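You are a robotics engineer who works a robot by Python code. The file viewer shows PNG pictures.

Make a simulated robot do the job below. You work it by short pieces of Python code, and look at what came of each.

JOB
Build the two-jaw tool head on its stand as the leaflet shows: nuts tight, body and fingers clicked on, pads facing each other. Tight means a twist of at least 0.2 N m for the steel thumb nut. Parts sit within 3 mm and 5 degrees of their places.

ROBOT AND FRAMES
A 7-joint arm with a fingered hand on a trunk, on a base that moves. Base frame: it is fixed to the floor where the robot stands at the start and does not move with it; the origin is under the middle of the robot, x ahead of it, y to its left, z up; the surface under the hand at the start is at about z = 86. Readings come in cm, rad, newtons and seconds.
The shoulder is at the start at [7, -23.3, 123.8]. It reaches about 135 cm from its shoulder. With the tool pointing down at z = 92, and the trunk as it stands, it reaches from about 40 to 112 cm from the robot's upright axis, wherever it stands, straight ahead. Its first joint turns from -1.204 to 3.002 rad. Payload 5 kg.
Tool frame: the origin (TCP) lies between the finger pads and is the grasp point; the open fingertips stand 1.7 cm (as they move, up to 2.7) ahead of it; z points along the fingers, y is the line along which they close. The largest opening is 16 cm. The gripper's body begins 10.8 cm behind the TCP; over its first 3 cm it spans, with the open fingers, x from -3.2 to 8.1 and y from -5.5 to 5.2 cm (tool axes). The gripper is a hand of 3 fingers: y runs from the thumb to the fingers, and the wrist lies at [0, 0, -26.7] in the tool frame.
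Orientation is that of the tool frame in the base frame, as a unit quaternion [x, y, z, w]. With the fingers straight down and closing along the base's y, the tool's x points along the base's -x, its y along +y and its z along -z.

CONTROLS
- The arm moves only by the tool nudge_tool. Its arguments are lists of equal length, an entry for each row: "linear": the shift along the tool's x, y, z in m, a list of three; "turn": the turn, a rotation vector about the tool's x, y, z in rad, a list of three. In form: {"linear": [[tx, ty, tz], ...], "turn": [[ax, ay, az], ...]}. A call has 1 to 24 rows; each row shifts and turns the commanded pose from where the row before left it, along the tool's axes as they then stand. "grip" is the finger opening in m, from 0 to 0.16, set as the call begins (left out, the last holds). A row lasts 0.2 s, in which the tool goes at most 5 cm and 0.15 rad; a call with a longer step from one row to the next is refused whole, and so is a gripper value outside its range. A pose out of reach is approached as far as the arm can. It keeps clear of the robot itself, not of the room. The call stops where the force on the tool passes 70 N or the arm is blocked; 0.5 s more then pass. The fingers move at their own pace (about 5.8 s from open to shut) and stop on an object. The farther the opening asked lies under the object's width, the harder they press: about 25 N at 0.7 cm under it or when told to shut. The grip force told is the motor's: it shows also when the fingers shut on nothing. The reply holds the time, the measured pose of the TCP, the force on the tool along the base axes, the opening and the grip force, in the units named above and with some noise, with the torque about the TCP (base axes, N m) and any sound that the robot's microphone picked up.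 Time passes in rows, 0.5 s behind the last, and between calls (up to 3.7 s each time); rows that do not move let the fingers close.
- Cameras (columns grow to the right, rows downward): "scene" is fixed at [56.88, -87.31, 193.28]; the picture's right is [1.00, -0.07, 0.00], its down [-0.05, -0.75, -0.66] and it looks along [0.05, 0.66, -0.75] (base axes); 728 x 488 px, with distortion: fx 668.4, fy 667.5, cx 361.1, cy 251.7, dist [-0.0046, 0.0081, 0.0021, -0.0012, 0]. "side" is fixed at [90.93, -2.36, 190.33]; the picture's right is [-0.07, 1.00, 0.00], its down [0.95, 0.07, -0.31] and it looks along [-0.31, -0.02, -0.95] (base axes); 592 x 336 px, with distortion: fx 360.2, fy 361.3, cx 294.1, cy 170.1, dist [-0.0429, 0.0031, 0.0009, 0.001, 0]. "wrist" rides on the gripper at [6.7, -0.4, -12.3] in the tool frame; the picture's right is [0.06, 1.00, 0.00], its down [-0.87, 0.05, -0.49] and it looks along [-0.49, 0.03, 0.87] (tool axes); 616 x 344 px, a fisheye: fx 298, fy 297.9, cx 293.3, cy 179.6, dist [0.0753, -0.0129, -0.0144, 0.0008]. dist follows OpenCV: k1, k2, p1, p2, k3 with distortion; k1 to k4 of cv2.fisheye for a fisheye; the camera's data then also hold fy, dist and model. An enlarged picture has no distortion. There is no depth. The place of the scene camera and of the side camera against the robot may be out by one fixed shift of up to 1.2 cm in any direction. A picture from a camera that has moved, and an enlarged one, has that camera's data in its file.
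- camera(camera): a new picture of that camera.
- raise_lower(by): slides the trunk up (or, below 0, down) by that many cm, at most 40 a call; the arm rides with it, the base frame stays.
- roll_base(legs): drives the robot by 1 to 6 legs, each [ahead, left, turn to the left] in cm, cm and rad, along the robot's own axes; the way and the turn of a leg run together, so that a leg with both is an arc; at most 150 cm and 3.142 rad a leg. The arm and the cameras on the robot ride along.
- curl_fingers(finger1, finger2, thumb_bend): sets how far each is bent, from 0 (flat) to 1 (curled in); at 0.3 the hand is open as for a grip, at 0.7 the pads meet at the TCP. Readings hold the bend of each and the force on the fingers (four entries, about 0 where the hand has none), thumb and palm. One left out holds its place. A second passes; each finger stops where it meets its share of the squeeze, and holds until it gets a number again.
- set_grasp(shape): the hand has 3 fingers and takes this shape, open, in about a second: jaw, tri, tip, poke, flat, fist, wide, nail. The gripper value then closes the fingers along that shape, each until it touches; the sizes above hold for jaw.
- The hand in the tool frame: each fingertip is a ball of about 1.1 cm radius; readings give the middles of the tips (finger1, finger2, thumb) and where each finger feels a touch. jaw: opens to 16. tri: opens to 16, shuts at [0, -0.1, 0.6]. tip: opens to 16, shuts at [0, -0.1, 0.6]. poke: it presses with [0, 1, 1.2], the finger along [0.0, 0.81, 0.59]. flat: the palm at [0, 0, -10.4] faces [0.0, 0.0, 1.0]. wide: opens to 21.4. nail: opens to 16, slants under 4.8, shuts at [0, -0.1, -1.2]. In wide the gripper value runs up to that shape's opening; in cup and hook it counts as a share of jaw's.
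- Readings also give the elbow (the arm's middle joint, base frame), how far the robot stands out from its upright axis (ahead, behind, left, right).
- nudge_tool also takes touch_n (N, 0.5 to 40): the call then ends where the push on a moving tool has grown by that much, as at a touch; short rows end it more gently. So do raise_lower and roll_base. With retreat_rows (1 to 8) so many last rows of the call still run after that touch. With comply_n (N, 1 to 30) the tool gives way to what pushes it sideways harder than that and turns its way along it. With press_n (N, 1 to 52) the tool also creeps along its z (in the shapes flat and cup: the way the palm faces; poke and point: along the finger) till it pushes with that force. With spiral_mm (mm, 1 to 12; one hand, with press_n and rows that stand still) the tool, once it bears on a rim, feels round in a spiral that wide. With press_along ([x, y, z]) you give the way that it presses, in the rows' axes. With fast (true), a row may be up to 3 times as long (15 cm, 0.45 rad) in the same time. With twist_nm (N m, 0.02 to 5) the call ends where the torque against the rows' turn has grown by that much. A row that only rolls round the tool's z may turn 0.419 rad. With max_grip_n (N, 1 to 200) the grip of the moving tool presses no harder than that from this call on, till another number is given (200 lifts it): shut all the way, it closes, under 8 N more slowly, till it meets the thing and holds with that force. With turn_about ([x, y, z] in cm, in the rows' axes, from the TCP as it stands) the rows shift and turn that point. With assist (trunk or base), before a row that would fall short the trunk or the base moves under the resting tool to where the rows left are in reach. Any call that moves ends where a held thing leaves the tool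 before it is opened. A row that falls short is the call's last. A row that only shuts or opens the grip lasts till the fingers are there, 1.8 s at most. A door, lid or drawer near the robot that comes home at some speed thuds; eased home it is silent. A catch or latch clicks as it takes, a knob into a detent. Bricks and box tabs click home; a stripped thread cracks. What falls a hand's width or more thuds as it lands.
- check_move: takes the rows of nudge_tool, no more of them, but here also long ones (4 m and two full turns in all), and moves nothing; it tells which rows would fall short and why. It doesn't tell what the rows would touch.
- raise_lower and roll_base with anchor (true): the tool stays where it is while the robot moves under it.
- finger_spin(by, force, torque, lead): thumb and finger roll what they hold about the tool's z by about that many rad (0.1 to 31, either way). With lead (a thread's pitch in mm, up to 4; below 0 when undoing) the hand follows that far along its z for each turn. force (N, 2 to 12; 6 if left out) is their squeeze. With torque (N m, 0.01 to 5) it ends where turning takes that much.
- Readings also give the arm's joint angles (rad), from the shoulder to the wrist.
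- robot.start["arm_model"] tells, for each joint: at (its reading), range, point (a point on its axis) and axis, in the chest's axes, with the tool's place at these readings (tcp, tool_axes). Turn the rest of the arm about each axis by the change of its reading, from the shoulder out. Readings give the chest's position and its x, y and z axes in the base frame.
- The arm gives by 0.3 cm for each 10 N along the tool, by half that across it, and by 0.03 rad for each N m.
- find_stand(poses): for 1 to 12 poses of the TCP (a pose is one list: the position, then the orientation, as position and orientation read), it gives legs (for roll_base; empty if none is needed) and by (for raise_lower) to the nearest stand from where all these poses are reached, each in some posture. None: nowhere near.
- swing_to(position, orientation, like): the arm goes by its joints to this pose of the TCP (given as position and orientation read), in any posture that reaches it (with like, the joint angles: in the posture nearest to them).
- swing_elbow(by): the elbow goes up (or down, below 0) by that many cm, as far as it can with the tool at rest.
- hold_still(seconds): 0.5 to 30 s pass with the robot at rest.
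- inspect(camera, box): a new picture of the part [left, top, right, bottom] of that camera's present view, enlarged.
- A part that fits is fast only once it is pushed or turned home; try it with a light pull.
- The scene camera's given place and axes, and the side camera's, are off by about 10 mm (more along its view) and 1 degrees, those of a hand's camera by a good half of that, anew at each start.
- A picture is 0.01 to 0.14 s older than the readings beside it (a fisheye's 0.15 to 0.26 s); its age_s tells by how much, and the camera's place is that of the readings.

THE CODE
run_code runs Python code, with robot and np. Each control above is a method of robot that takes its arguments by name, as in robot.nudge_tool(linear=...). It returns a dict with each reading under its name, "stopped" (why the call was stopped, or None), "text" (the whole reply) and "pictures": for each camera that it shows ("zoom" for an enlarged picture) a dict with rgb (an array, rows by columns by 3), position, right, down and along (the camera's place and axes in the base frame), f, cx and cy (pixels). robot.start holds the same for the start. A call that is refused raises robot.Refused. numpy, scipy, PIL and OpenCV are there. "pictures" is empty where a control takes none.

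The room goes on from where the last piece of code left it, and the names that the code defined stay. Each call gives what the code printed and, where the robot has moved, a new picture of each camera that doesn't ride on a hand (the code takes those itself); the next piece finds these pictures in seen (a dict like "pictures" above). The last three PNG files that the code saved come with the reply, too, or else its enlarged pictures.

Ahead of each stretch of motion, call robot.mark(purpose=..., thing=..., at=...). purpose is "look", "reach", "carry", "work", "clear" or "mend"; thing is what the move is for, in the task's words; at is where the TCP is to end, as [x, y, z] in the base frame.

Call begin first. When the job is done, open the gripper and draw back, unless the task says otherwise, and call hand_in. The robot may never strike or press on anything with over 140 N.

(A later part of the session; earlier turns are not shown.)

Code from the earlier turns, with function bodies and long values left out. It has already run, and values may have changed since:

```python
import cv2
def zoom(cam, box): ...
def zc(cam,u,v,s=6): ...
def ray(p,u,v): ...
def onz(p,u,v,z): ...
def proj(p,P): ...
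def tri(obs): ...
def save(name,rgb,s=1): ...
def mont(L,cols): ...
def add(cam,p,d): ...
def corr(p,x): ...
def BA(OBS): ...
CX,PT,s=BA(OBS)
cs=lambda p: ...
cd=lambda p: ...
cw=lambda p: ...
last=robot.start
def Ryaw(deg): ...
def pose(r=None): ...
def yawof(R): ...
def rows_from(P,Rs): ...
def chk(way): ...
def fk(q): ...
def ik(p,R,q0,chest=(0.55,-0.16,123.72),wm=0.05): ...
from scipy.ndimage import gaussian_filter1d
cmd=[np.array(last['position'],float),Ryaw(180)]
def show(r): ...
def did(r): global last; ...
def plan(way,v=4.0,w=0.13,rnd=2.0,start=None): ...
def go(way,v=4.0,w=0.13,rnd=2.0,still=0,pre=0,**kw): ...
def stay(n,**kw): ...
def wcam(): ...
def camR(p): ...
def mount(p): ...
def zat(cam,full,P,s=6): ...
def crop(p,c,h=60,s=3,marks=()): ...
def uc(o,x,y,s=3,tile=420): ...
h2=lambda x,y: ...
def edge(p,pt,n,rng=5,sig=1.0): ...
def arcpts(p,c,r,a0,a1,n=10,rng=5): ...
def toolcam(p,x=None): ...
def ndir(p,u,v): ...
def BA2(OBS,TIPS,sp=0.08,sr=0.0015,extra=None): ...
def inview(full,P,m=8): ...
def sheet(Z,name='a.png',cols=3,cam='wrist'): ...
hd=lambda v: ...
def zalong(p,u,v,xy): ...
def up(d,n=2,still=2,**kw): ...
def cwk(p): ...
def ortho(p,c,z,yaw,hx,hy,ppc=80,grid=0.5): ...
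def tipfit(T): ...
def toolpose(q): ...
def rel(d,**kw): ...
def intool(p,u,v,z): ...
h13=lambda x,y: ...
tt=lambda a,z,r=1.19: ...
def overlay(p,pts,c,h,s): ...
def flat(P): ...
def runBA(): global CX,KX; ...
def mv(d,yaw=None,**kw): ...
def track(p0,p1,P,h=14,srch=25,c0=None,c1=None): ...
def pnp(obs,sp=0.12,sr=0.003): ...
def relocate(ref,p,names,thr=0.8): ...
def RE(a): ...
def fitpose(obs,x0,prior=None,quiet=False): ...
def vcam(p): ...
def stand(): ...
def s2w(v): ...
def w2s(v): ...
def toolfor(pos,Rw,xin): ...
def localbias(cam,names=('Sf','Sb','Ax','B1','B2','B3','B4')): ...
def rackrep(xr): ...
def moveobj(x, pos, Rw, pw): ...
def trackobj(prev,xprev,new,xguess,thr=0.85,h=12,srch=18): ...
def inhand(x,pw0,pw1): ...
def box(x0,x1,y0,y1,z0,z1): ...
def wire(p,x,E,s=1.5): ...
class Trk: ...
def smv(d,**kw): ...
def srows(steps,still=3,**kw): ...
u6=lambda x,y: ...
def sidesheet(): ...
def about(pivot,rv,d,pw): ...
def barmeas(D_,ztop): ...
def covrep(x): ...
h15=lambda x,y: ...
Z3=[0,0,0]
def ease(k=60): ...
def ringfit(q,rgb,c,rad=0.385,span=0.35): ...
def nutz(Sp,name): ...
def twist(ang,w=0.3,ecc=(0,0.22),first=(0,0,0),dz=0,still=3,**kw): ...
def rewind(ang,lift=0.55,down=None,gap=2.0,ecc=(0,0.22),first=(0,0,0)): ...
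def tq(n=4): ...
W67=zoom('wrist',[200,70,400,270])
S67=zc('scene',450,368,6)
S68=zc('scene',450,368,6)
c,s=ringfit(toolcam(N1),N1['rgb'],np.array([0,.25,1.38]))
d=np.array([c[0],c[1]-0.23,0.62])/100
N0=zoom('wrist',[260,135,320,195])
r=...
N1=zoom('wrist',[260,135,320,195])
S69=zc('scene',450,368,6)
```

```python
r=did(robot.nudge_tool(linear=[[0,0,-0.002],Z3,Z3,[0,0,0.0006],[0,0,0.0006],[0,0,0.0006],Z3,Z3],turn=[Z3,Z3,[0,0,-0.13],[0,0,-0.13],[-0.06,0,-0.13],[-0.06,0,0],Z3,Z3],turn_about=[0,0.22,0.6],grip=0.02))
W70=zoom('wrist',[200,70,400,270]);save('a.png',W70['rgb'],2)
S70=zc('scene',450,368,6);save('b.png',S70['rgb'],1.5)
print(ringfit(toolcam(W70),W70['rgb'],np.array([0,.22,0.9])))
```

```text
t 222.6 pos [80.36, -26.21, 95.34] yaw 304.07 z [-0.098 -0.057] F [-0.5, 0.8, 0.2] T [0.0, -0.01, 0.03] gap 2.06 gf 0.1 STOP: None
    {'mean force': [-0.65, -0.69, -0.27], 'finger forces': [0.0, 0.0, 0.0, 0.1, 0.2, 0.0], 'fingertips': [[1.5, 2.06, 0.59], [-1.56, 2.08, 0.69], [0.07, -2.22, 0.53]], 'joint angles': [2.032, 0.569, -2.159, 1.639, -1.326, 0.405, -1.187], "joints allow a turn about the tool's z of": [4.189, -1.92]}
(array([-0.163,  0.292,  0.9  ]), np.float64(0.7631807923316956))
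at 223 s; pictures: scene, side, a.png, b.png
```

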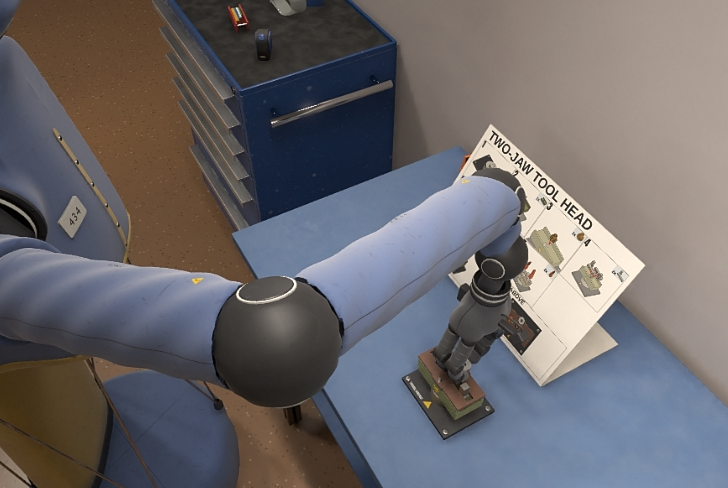

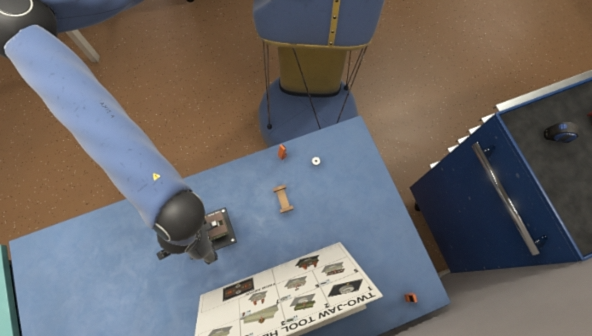

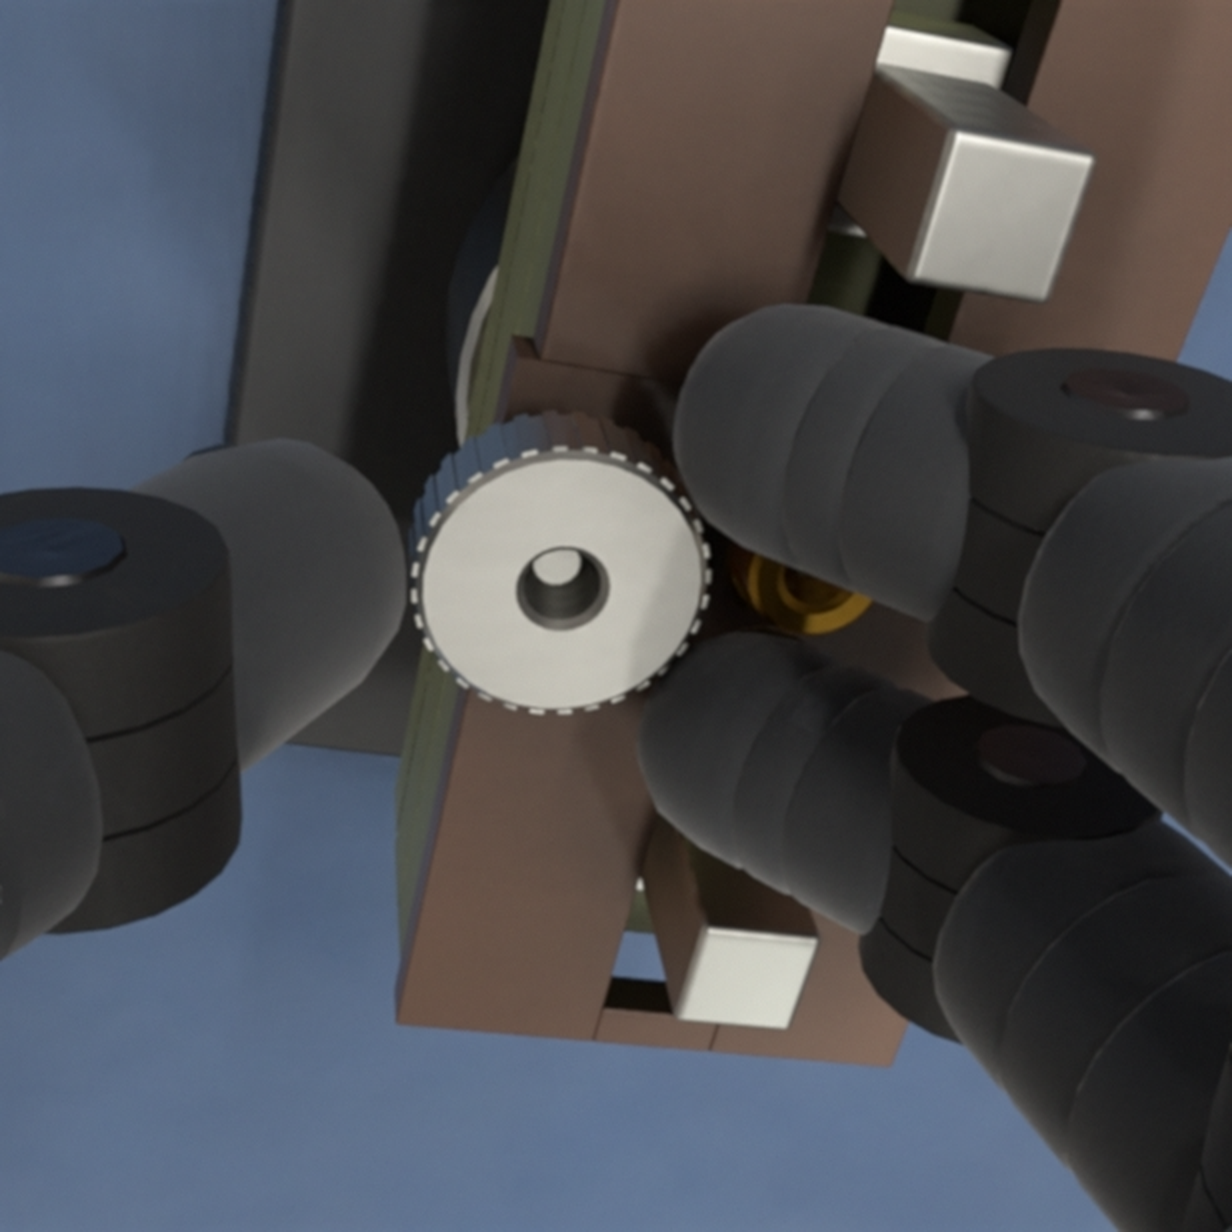

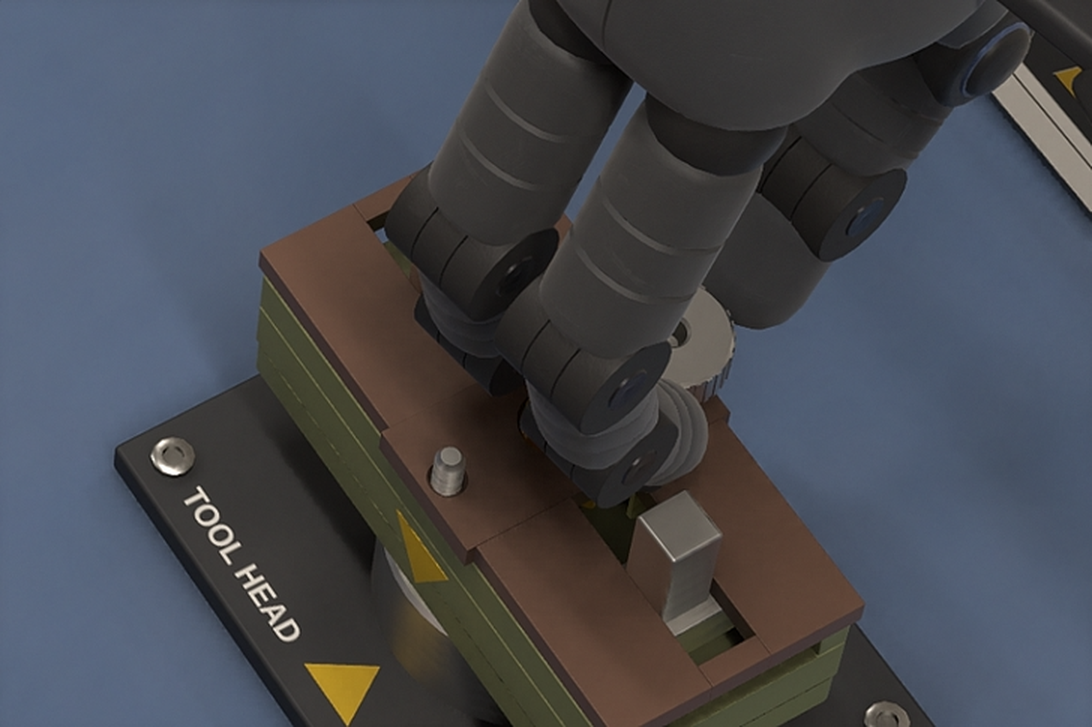

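```python
dn=pose()[1].T@np.array([0,0,-1.0])
r=did(robot.nudge_tool(linear=[(dn*0.001).tolist()]*5+[Z3]*2,turn=[Z3]*7,touch_n=1.8))
r=stay(4,grip=0.0,max_grip_n=40)
N0=zoom('wrist',[260,135,320,195]);save('c.png',N0['rgb'])
```

```text
t 224.1 pos [80.41, -26.13, 94.89] yaw 304.07 z [-0.099 -0.058] F [-0.6, 0.8, 1.2] T [0.03, 0.03, 0.03] gap 2.05 gf 0.1 STOP: stopped in row 5: the force on the tool changed by as much as was asked; the commanded pose now lies on the row's line, as far along as the tool got
    {'finger forces': [0.0, 1.6, 0.0, 0.0, 0.0, 0.0], 'fingertips': [[1.5, 2.06, 0.59], [-1.52, 1.96, 0.59], [0.07, -2.22, 0.53]], 'touch': [None, [-1.15, 1.9, 1.83], None], 'joint angles': [2.026, 0.567, -2.159, 1.639, -1.325, 0.401, -1.185], "joints allow a turn about the tool's z of": [4.189, -1.92], 'stopped in row 5': "the force on the tool changed by as much as was asked; the commanded pose now lies on the row's line, as far along as the tool got"}
t 225.7 pos [80.49, -25.97, 95.03] yaw 304.18 z [-0.097 -0.059] F [2.4, 2.1, 0.9] T [0.02, -0.02, 0.01] gap 1.34 gf 25.0 STOP: None
    {'mean force': [0.97, 0.91, 1.38], 'finger forces': [12.1, 11.5, 0.1, 0.0, 23.8, 0.0], 'fingertips': [[1.54, 1.8, 0.68], [-1.46, 1.47, 0.66], [0.05, -1.82, 0.53]], 'touch': [[0.94, 1.31, 0.64], [-0.95, 1.06, 0.71], [0.15, -0.91, 0.52]], 'joint angles': [2.028, 0.569, -2.159, 1.639, -1.325, 0.4, -1.185], "joints allow a turn about the tool's z of": [4.189, -1.92]}
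at 226 s; pictures: scene, side, c.png
```

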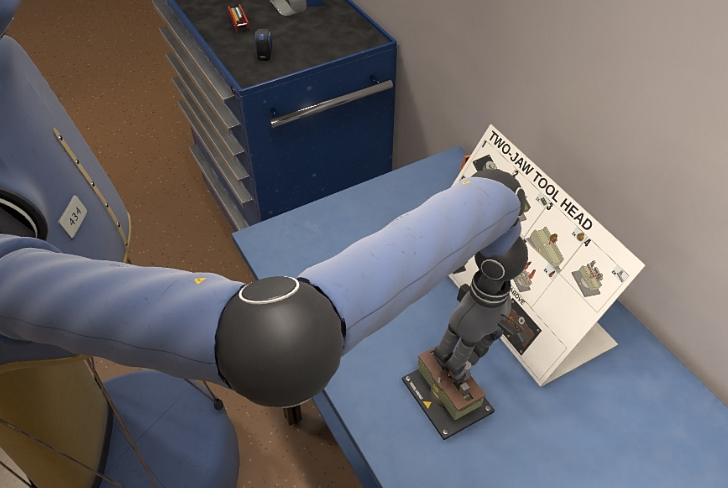

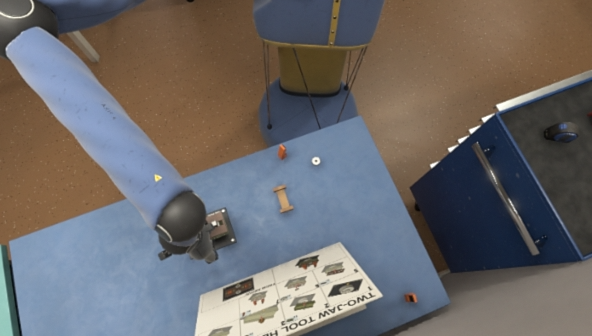

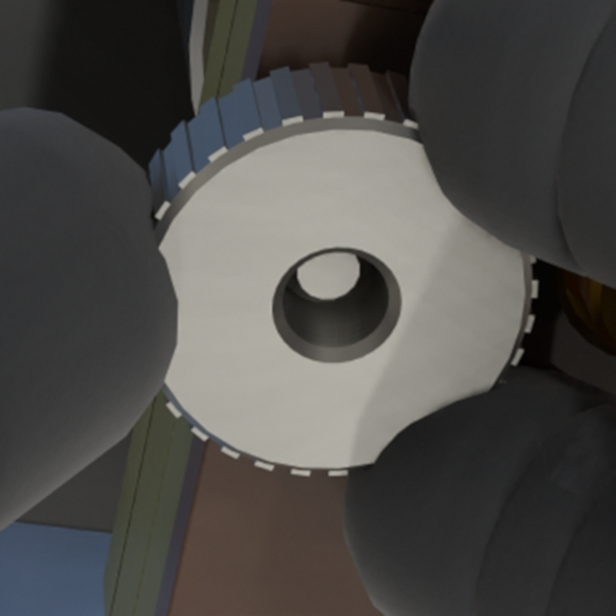

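```python
dn=pose()[1].T@np.array([0,0,-1.0])
r=did(robot.nudge_tool(linear=[Z3]*12,turn=[(dn*0.032).tolist()]*10+[Z3]*2,turn_about=[0,0.29,0.55],twist_nm=0.27))
N1=zoom('wrist',[260,135,320,195])
S71=zc('scene',450,368,6);save('b.png',S71['rgb'],1.5)
save('c.png',np.hstack([N0['rgb'],N1['rgb']]))
```

```text
t 229.0 pos [80.54, -26.16, 95.0] yaw 286.27 z [-0.109 -0.028] F [3.6, 4.4, 0.7] T [0.0, -0.05, 0.18] gap 1.32 gf 25.2 STOP: None
    {'mean force': [3.86, 3.81, 0.58], 'finger forces': [21.4, 12.6, 0.1, 0.0, 26.5, 0.0], 'fingertips': [[1.42, 1.73, 0.64], [-1.53, 1.42, 0.5], [0.05, -1.82, 0.53]], 'touch': [[0.97, 1.36, 0.61], [-0.91, 1.06, 0.51], [0.11, -0.88, 0.66]], 'joint angles': [2.035, 0.574, -2.176, 1.63, -1.299, 0.435, -0.881], "joints allow a turn about the tool's z of": [3.84, -2.269]}
at 229 s; pictures: scene, side, b.png, c.png
```

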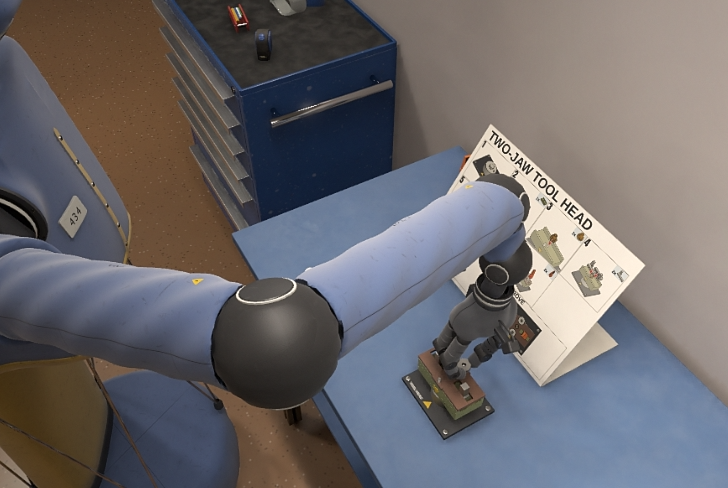

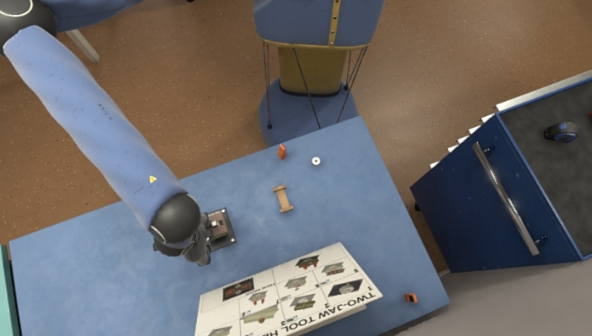

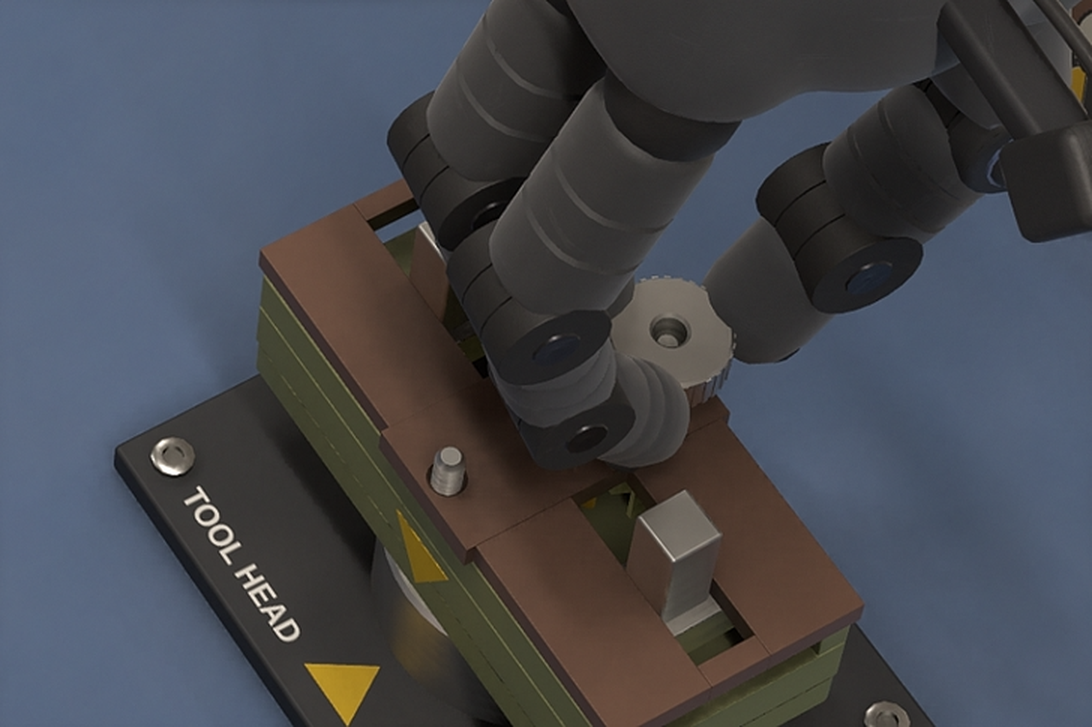

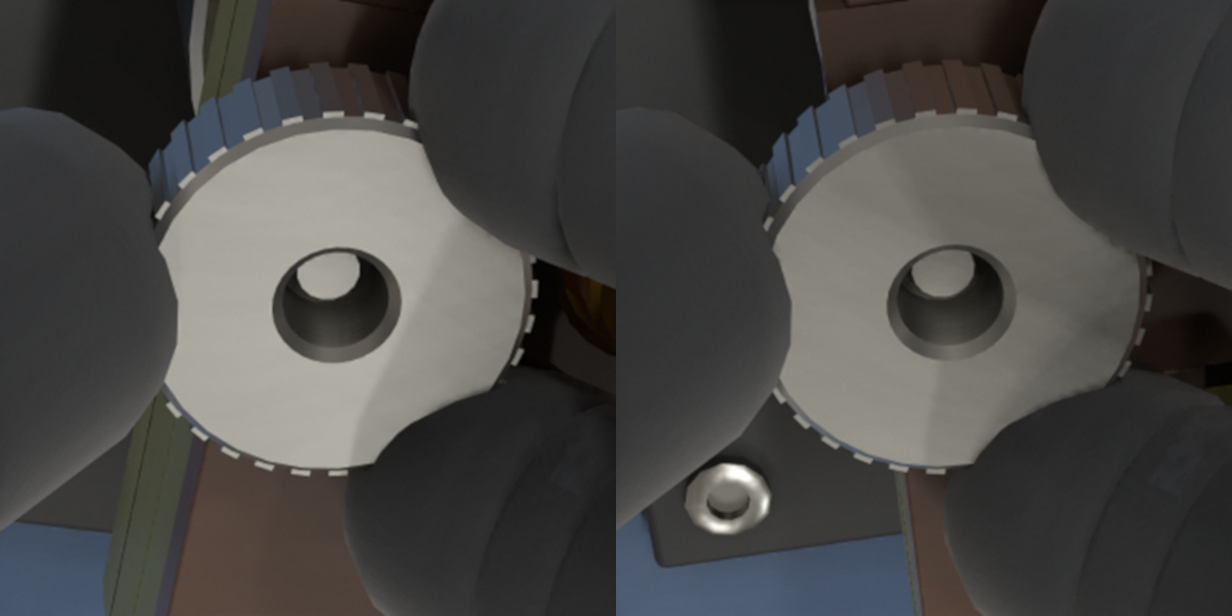

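```python
def nuttop(Wp,z,c0=None,ppc=160):
    q=cw(Wp);t,R=toolpose(q)
    c=t+R@np.array([0,.25,0]);c[2]=z
    c,s=ringfit(q,Wp['rgb'],c,span=0.45)
    return ortho(q,c,z,295.1,1.45,1.45,ppc,0),c
def hp(im,g=14):
    x=im.astype(np.float32).mean(2);a=cv2.GaussianBlur(x,(0,0),1.5);b=cv2.GaussianBlur(x,(0,0),8)
    return np.clip(128+(a-b)/(b+5)*128*g*2,0,255).astype(np.uint8)
zt=94.5
a0,c0=nuttop(N0,zt);a1,c1=nuttop(N1,zt)
save('c.png',np.vstack([np.hstack([a0,a1]),np.dstack([np.hstack([hp(a0),hp(a1)])]*3)]),1.3)
tq(3)
```

```text
[0.21 0.2  0.19] [ 0.02 -0.03  0.2 ] [3.333 4.167 0.3  ]
at 231 s; pictures: scene, side, c.png
```

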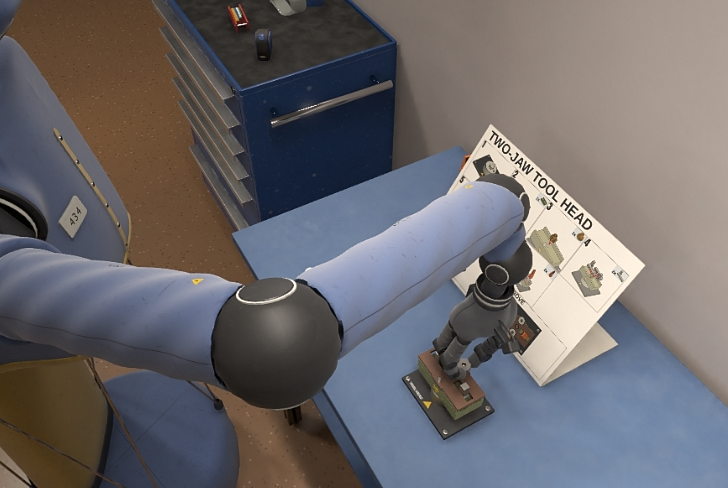

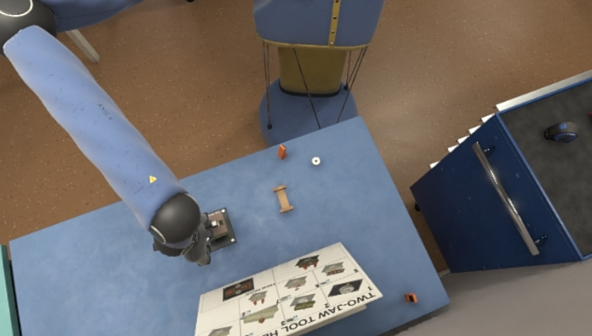

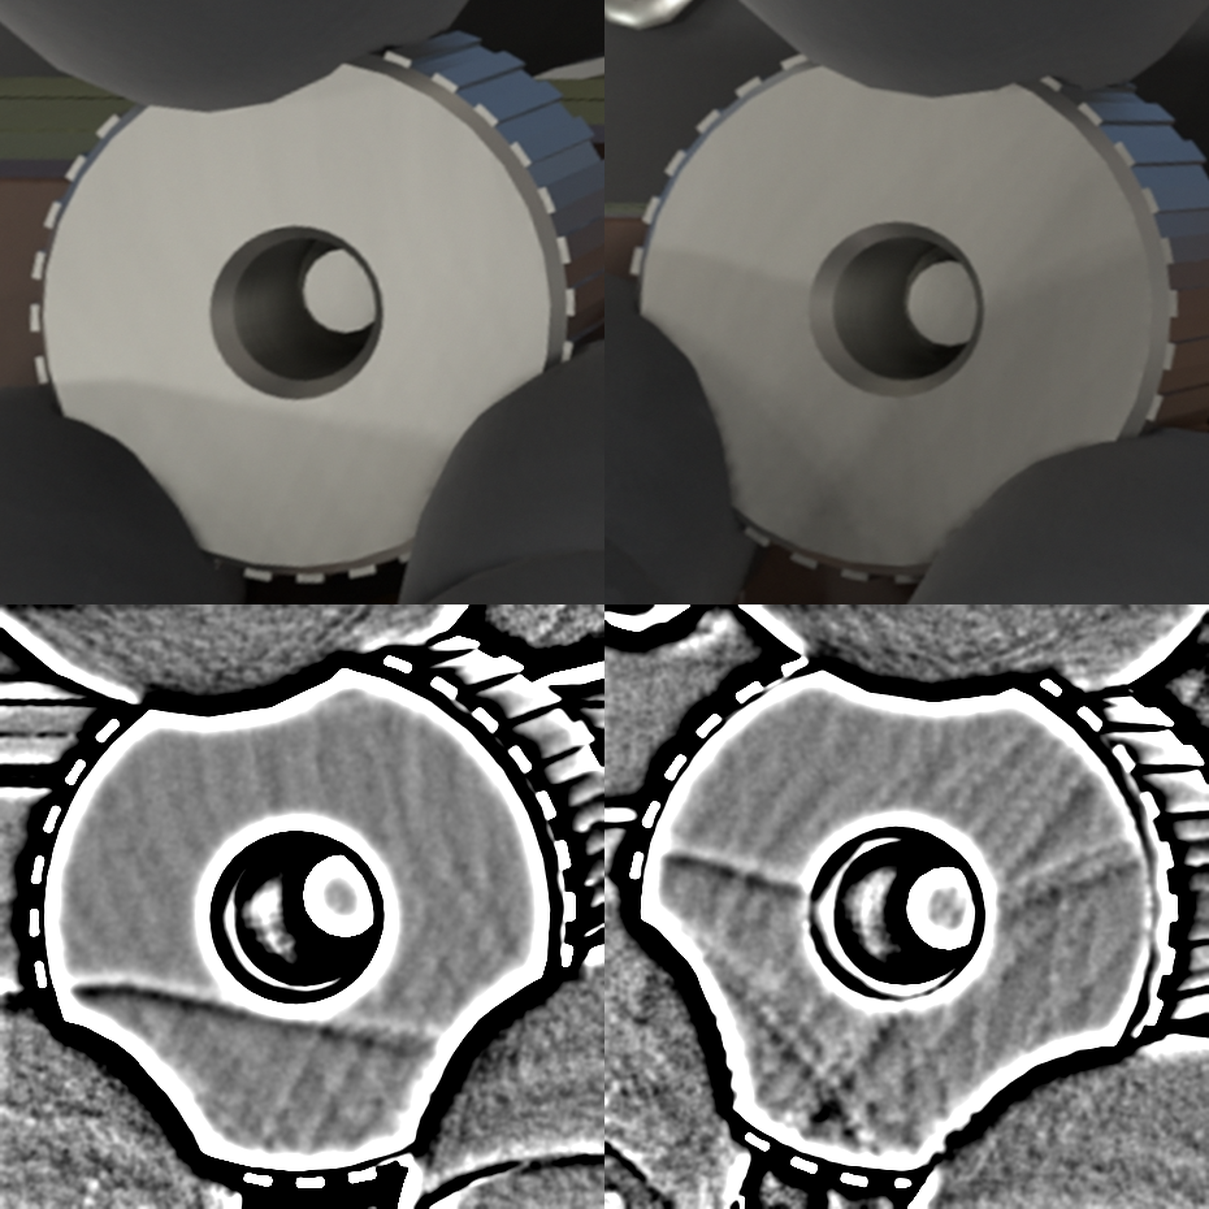

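```python
def polar(Wp,c,r0=1.0,r1=1.45,nr=181,na=1440):
    q=cw(Wp);a=np.radians(295.1+np.arange(na)*360/na);rr=np.linspace(r0,r1,nr)
    P=c+np.stack([np.outer(rr,np.cos(a)),np.outer(rr,np.sin(a)),np.zeros((nr,na))],-1)
    uv=proj(q,P.reshape(-1,3)).reshape(nr,na,2).astype(np.float32)
    return cv2.remap(Wp['rgb'],uv[...,0],uv[...,1],cv2.INTER_CUBIC)
p0=np.roll(polar(N0,c0,1.1,1.4,300),160,1)[:,:520];p1=np.roll(polar(N1,c1,1.1,1.4,300),160,1)[:,:520]
im=np.vstack([p0,(p1*1.35).clip(0,255).astype(np.uint8)]);im=cv2.resize(im,None,fx=2.5,fy=1.5)
save('c.png',im)
```

```text
at 231 s; pictures: c.png
```

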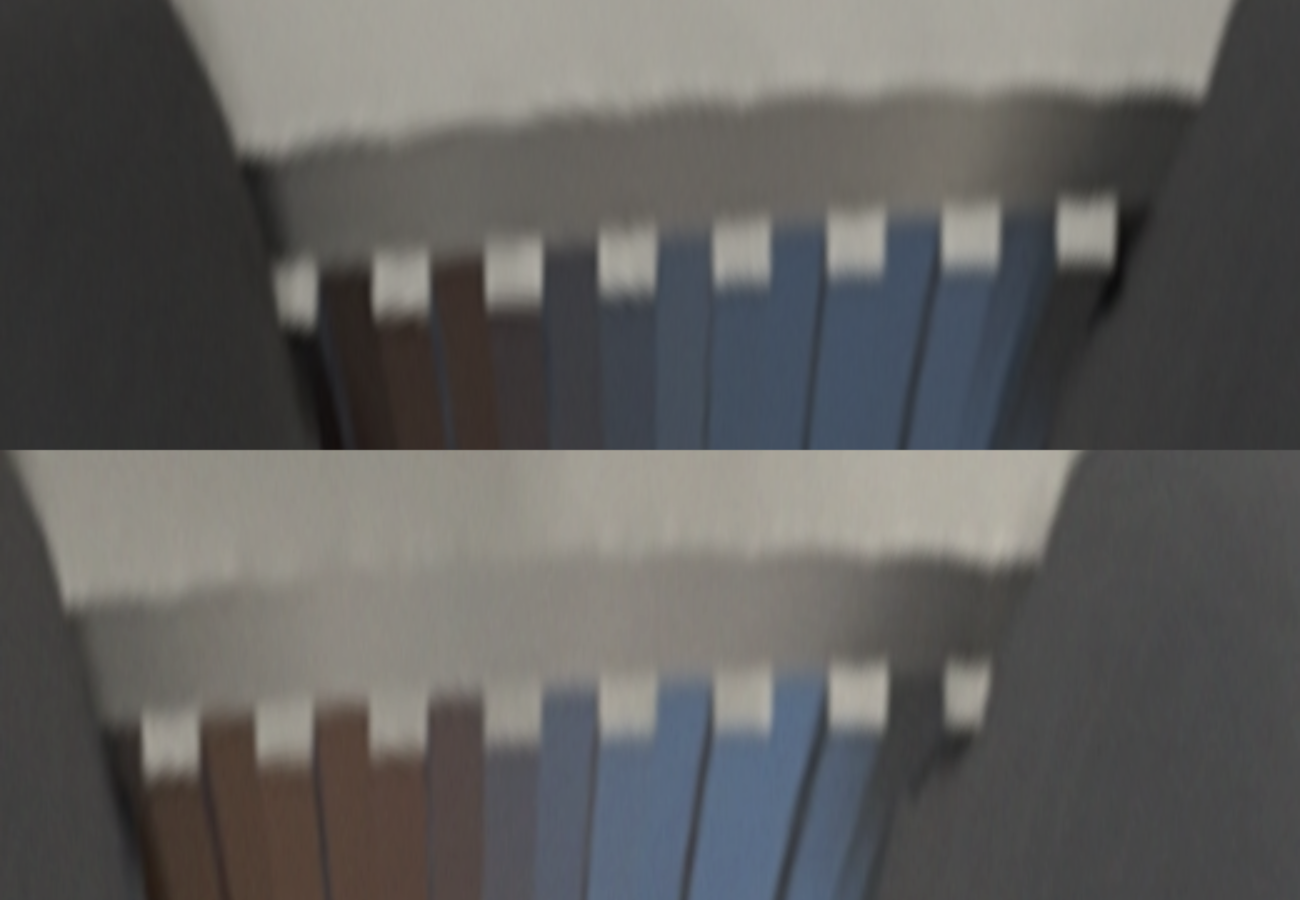

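```python
def edgeprof(Wp,c,a0,a1,r0=1.13,r1=1.235):
    p=polar(Wp,c,r0,r1,106).astype(np.float32).mean(2);idx=np.arange(int(a0*4),int(a1*4))
    p=gaussian_filter1d(p[:,idx%1440],3,axis=1)
    hi=p[:8].mean(0);lo=p[-8:].mean(0)
    e=r0+((p-lo)/(hi-lo)).mean(0)*(r1-r0);a=idx/4
    e=e-np.polyval(np.polyfit(a,e,3),a);return a,e
for Wp,c,rg in ((N0,c0,(-12,75)),(N1,c1,(-30,58))):
    a,e=edgeprof(Wp,c,*rg)
    print([(n,round(1e3*abs(z),1),round(np.degrees(np.angle(z))/n%(360/n),1)) for n in (20,24,26,28,30,32,36,40,48) for z in [np.mean(e*np.exp(1j*n*np.radians(a)))]])
```

```text
[(20, np.float64(0.9), np.float64(6.0)), (24, np.float64(1.4), np.float64(1.4)), (26, np.float64(1.3), np.float64(6.2)), (28, np.float64(1.6), np.float64(10.4)), (30, np.float64(1.2), np.float64(1.2)), (32, np.float64(0.5), np.float64(7.3)), (36, np.float64(1.0), np.float64(3.4)), (40, np.float64(0.8), np.float64(0.8)), (48, np.float64(0.5), np.float64(5.2))]
[(20, np.float64(0.3), np.float64(0.5)), (24, np.float64(0.4), np.float64(1.5)), (26, np.float64(0.2), np.float64(2.8)), (28, np.float64(0.8), np.float64(12.2)), (30, np.float64(1.8), np.float64(0.0)), (32, np.float64(1.7), np.float64(0.5)), (36, np.float64(0.5), np.float64(9.4)), (40, np.float64(0.1), np.float64(8.8)), (48, np.float64(0.5), np.float64(3.3))]
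at 231 s; pictures: none, as the robot has not moved
```

```python
dn=pose()[1].T@np.array([0,0,-1.0])
r=did(robot.nudge_tool(linear=[Z3]*3,turn=[(dn*0.025).tolist()]*3,turn_about=[0,0.29,0.55]))
tq(2)
N2=zoom('wrist',[260,135,320,195])
a2,c2=nuttop(N2,zt)
def tick(Wp,c):
    p=polar(Wp,c,1.2,1.34,57).astype(np.float32).mean(2);y=(yawof(toolpose(cw(Wp))[1])-295.1)
    idx=np.arange(int((y-15)*4),int((y-15+67.5)*4));v=p[:,idx%1440];v=v-v.mean(1,keepdims=True)
    z=np.mean(v*np.exp(1j*32*np.radians(idx/4)));return round(np.degrees(np.angle(z))/32%11.25,2),round(abs(z),1)
print(tick(N0,c0),tick(N1,c1),tick(N2,c2))
save('c.png',np.hstack([N1['rgb'],N2['rgb']]))
```

```text
t 231.6 pos [80.56, -26.2, 95.0] yaw 281.70 z [-0.116 -0.019] F [4.5, 1.6, 1.5] T [0.01, -0.07, 0.27] gap 1.32 gf 25.3 STOP: None
    {'finger forces': [26.1, 12.8, 0.0, 0.0, 27.7, 0.0], 'fingertips': [[1.42, 1.73, 0.64], [-1.46, 1.36, 0.66], [0.05, -1.82, 0.53]], 'touch': [[1.04, 1.32, 0.54], [-0.87, 0.99, 0.51], [0.08, -1.06, 0.55]], 'joint angles': [2.028, 0.578, -2.164, 1.623, -1.307, 0.44, -0.817], "joints allow a turn about the tool's z of": [3.84, -2.269]}
[0.25 0.28] [ 0.015 -0.015  0.265] [3.9  1.05 1.3 ]
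(np.float64(0.39), np.float64(7.7)) (np.float64(0.12), np.float64(3.7)) (np.float64(8.79), np.float64(3.9))
at 233 s; pictures: scene, side, c.png
```

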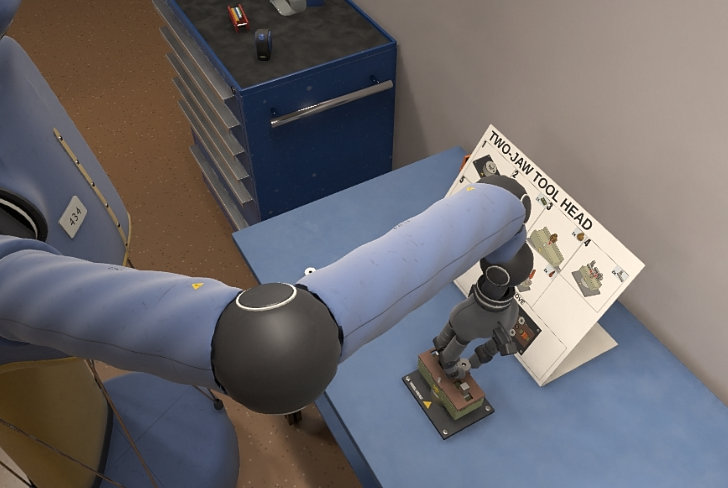

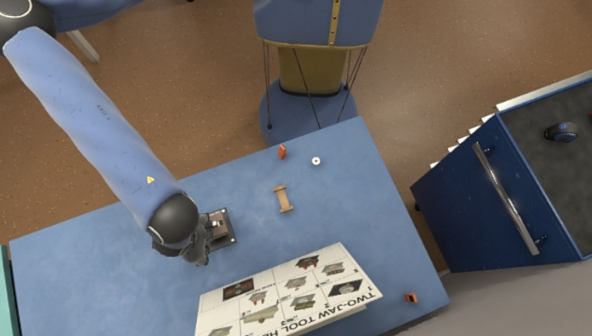

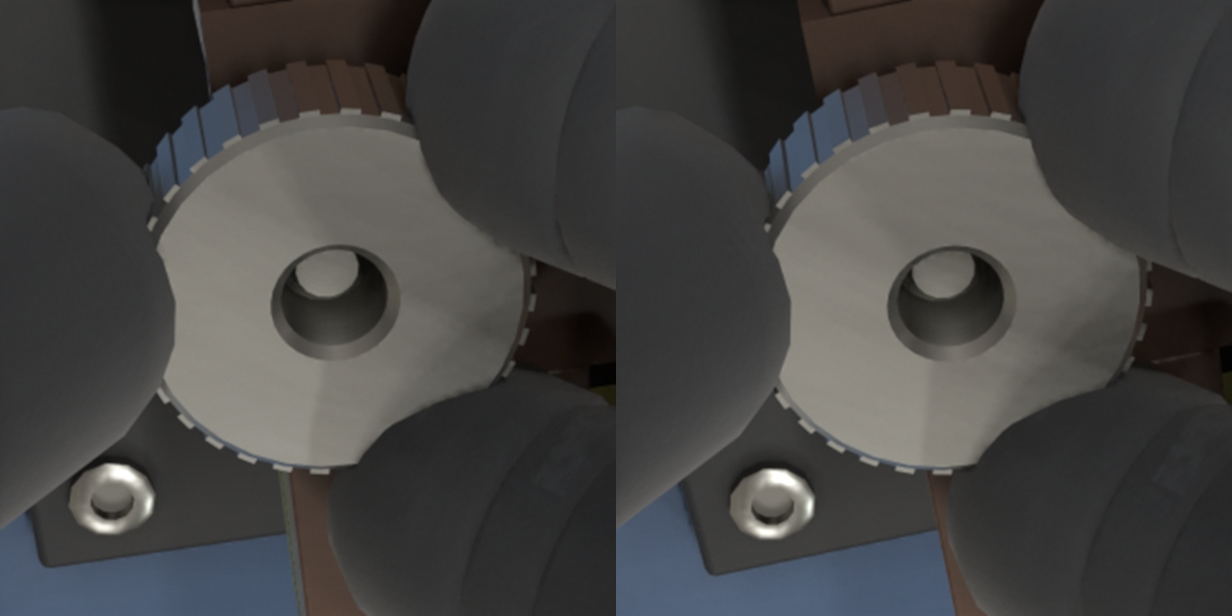

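```python
r=did(robot.nudge_tool(linear=[Z3]*2,turn=[(dn*0.02).tolist()]*2,turn_about=[0,0.29,0.55]))
tq(2)
N3=zoom('wrist',[260,135,320,195]);a3,c3=nuttop(N3,zt);print(tick(N3,c3))
robot.mark(purpose='clear',thing='thumb nut',at=[80.4,-26.2,98])
r=did(robot.nudge_tool(linear=[Z3]*3,turn=[Z3]*3,grip=0.019))
N4=zoom('wrist',[260,135,320,195]);a4,c4=nuttop(N4,zt);print(tick(N4,c4))
save('c.png',np.hstack([N3['rgb'],N4['rgb']]))
```

```text
t 233.2 pos [80.64, -26.26, 95.04] yaw 279.73 z [-0.108 -0.011] F [4.4, 1.2, -0.4] T [0.07, 0.0, 0.21] gap 1.34 gf 24.7 STOP: None
    {'finger forces': [24.3, 14.2, 0.0, 0.0, 26.7, 0.1], 'fingertips': [[1.42, 1.72, 0.49], [-1.58, 1.51, 0.46], [0.05, -1.82, 0.53]], 'touch': [[1.03, 1.32, 0.52], [-0.96, 1.07, 0.64], [0.02, -0.86, 0.66]], 'joint angles': [2.025, 0.586, -2.157, 1.627, -1.306, 0.435, -0.78], "joints allow a turn about the tool's z of": [3.84, -2.269]}
[0.25 0.24] [ 0.03  -0.04   0.245] [4.3  0.9  1.35]
(np.float64(9.02), np.float64(3.9))
t 235.9 pos [80.63, -26.23, 95.07] yaw 279.63 z [-0.111 -0.008] F [0.9, -1.3, 1.5] T [-0.02, 0.01, 0.05] gap 1.81 gf 0.0 STOP: None
    {'mean force': [0.61, -0.95, 0.28], 'finger forces': [5.2, 1.2, 0.0, 0.0, 0.2, 0.0], 'fingertips': [[1.56, 1.91, 0.48], [-1.54, 1.82, 0.57], [0.04, -2.07, 0.51]], 'touch': [[0.94, 1.71, 1.04], [-0.85, 1.29, 0.51], None], 'joint angles': [2.025, 0.586, -2.157, 1.623, -1.307, 0.436, -0.782], "joints allow a turn about the tool's z of": [3.84, -2.269]}
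(np.float64(9.26), np.float64(3.8))
at 236 s; pictures: scene, side, c.png
```

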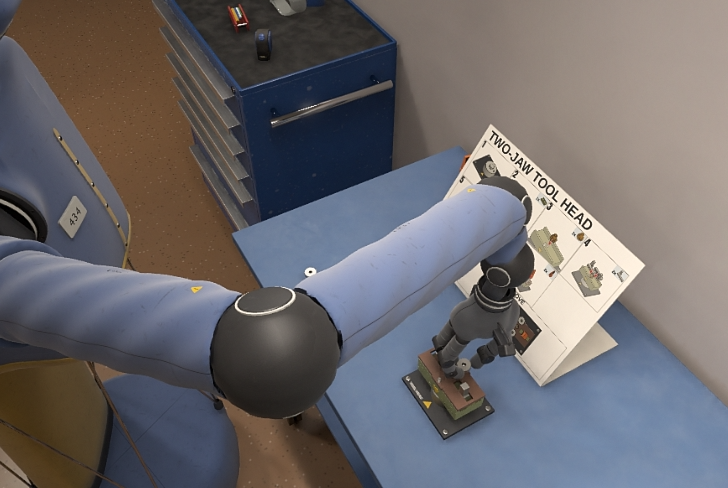

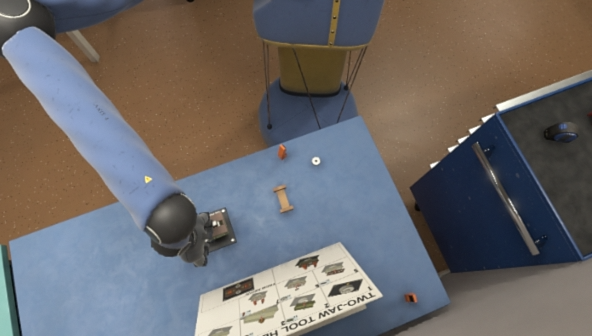

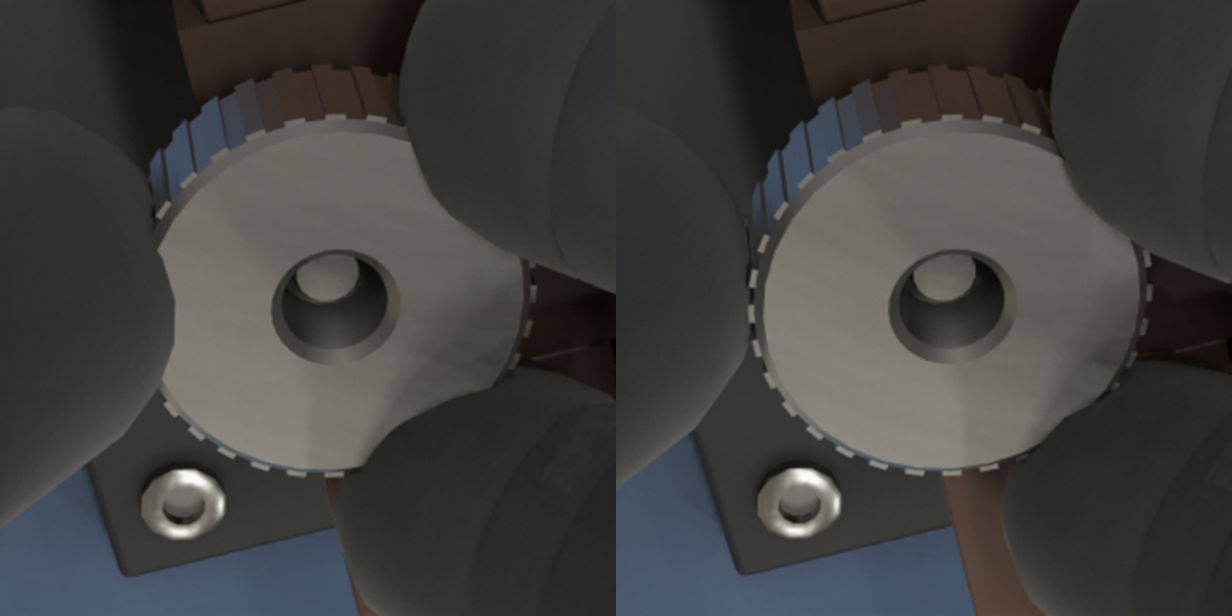

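```python
robot.mark(purpose='work',thing='thumb nut',at=last['position'])
dn=pose()[1].T@np.array([0,0,-1.0])
r=did(robot.nudge_tool(linear=[Z3]*3,turn=[(-dn*0.135).tolist()]*3,turn_about=[0,0.29,0.55],grip=0.022))
r=stay(3,grip=0.0)
N5=zoom('wrist',[260,135,320,195]);a5,c5=nuttop(N5,zt);print(tick(N5,c5))
if r['gripper_force']>20:
    r=did(robot.nudge_tool(linear=[Z3]*11,turn=[(dn*0.034).tolist()]*11,turn_about=[0,0.29,0.55],twist_nm=0.34))
    tq(2)
N6=zoom('wrist',[260,135,320,195]);a6,c6=nuttop(N6,zt);print(tick(N6,c6))
save('c.png',np.hstack([N5['rgb'],N6['rgb']]))
```

```text
t 237.0 pos [80.3, -25.99, 94.9] yaw 302.12 z [-0.101 -0.056] F [-0.2, -0.5, 0.0] T [0.04, -0.02, -0.01] gap 2.24 gf 0.1 STOP: None
    {'finger forces': [0.0, 0.1, 0.0, 0.0, 0.0, 0.1], 'fingertips': [[1.59, 2.07, 0.51], [-1.56, 1.87, 0.61], [0.01, -2.22, 0.44]], 'joint angles': [2.047, 0.555, -2.197, 1.637, -1.295, 0.426, -1.147], "joints allow a turn about the tool's z of": [4.189, -1.92]}
t 238.5 pos [80.3, -25.94, 94.91] yaw 302.12 z [-0.101 -0.054] F [1.7, 2.7, -0.5] T [0.05, -0.04, -0.03] gap 1.48 gf 24.9 STOP: None
    {'mean force': [0.45, 1.06, 0.18], 'finger forces': [10.1, 9.4, 0.0, 0.0, 20.3, 0.0], 'fingertips': [[1.54, 1.84, 0.64], [-1.44, 1.55, 0.61], [-0.1, -1.77, 0.39]], 'touch': [[0.99, 1.13, 0.53], [-0.91, 0.99, 0.51], [0.01, -1.03, 0.55]], 'joint angles': [2.047, 0.555, -2.197, 1.639, -1.295, 0.428, -1.145], "joints allow a turn about the tool's z of": [4.189, -1.92]}
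(np.float64(9.06), np.float64(7.5))
t 242.7 pos [80.6, -26.21, 94.97] yaw 281.52 z [-0.116 -0.013] F [4.4, -1.1, 0.9] T [0.12, -0.02, 0.25] gap 1.42 gf 25.2 STOP: None
    {'finger forces': [19.4, 18.0, 0.0, 0.1, 24.8, 0.1], 'fingertips': [[1.45, 1.56, 0.54], [-1.48, 1.66, 0.53], [-0.1, -1.77, 0.39]], 'touch': [[0.87, 1.03, 0.5], [-0.9, 1.24, 0.76], [-0.07, -0.99, 0.51]], 'joint angles': [2.023, 0.585, -2.155, 1.621, -1.312, 0.436, -0.815], "joints allow a turn about the tool's z of": [3.84, -2.269]}
[0.22 0.21] [ 0.11  -0.005  0.215] [ 4.05 -0.85  1.4 ]
(np.float64(8.6), np.float64(3.9))
at 244 s; pictures: scene, side, c.png
```

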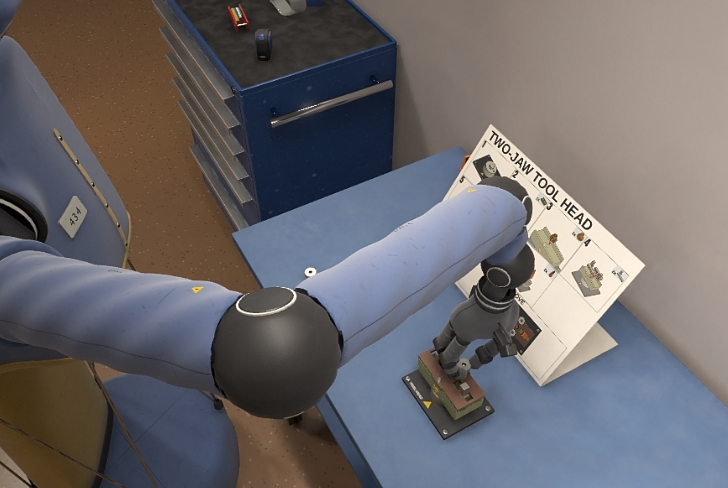

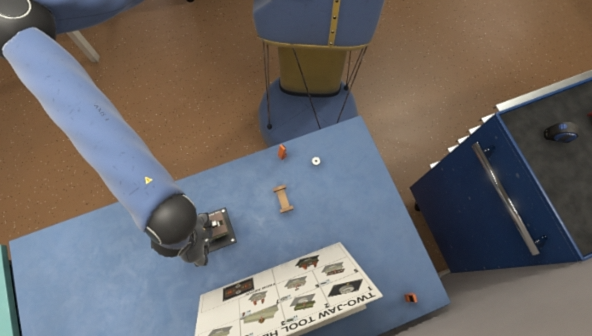

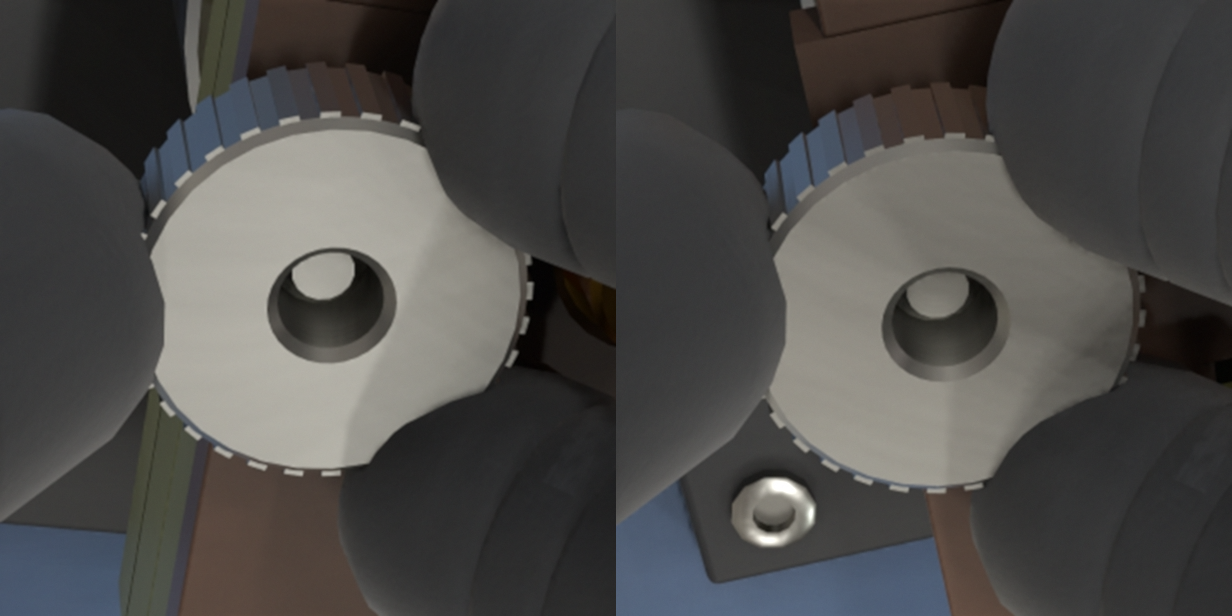

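```python
cmd[0],cmd[1]=pose()
robot.mark(purpose='clear',thing='thumb nut',at=(cmd[0]+[0,0,3.5]).round(2).tolist())
r=go([(cmd[0]+[0,0,1.8],None)],v=1.2,pre=2,grip=0.021)
Rn=Ryaw(40);tg=PT['nutA']-Rn@np.array([0,0.25,0]);tg[2]=91.5
robot.mark(purpose='reach',thing='second thumb nut',at=[round(tg[0],2),round(tg[1],2),87.9])
r=go([(cmd[0]+[-1,1,3],300),(tg+[3,-3,8],30),(tg,40)],v=3.5,w=0.145,rnd=2.5,still=3,grip=0.035)
W72=zoom('wrist',[220,90,380,250]);save('a.png',W72['rgb'],2)
WF72=wcam();save('b.png',WF72['rgb'],2)
S72=zc('scene',450,378,6);D72=zc('side',205,230,6);save('c.png',S72['rgb'],1.5)
```

```text
t 246.1 pos [80.38, -26.26, 96.78] yaw 280.97 z [-0.117 -0.02 ] F [-0.3, 0.7, 0.7] T [0.02, 0.04, -0.03] gap 2.09 gf 0.1 STOP: None
    {'finger forces': [0.0, 0.0, 0.1, 0.0, 0.0, 0.0], 'fingertips': [[1.46, 2.02, 0.62], [-1.52, 2.12, 0.5], [0.0, -2.15, 0.48]], 'joint angles': [2.077, 0.564, -2.215, 1.628, -1.281, 0.483, -0.796], "joints allow a turn about the tool's z of": [3.84, -2.269]}
t 250.3 pos [53.96, 3.19, 91.3] yaw 39.26 z [ 0.001 -0.004] F [-0.4, 0.4, -0.1] T [0.0, -0.05, 0.04] gap 3.51 gf 0.0 STOP: None
    {'mean force': [-0.06, 0.34, 0.02], 'finger forces': [0.0, 0.0, 0.0, 0.1, 0.1, 0.0], 'fingertips': [[1.48, 2.79, 0.66], [-1.48, 2.76, 0.57], [-0.1, -3.0, 0.5]], 'joint angles': [2.101, 0.234, -2.073, 2.225, -0.983, 0.197, -1.909], "joints allow a turn about the tool's z of": [4.887, -1.047]}
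at 250 s; pictures: scene, side, a.png, b.png, c.png
```

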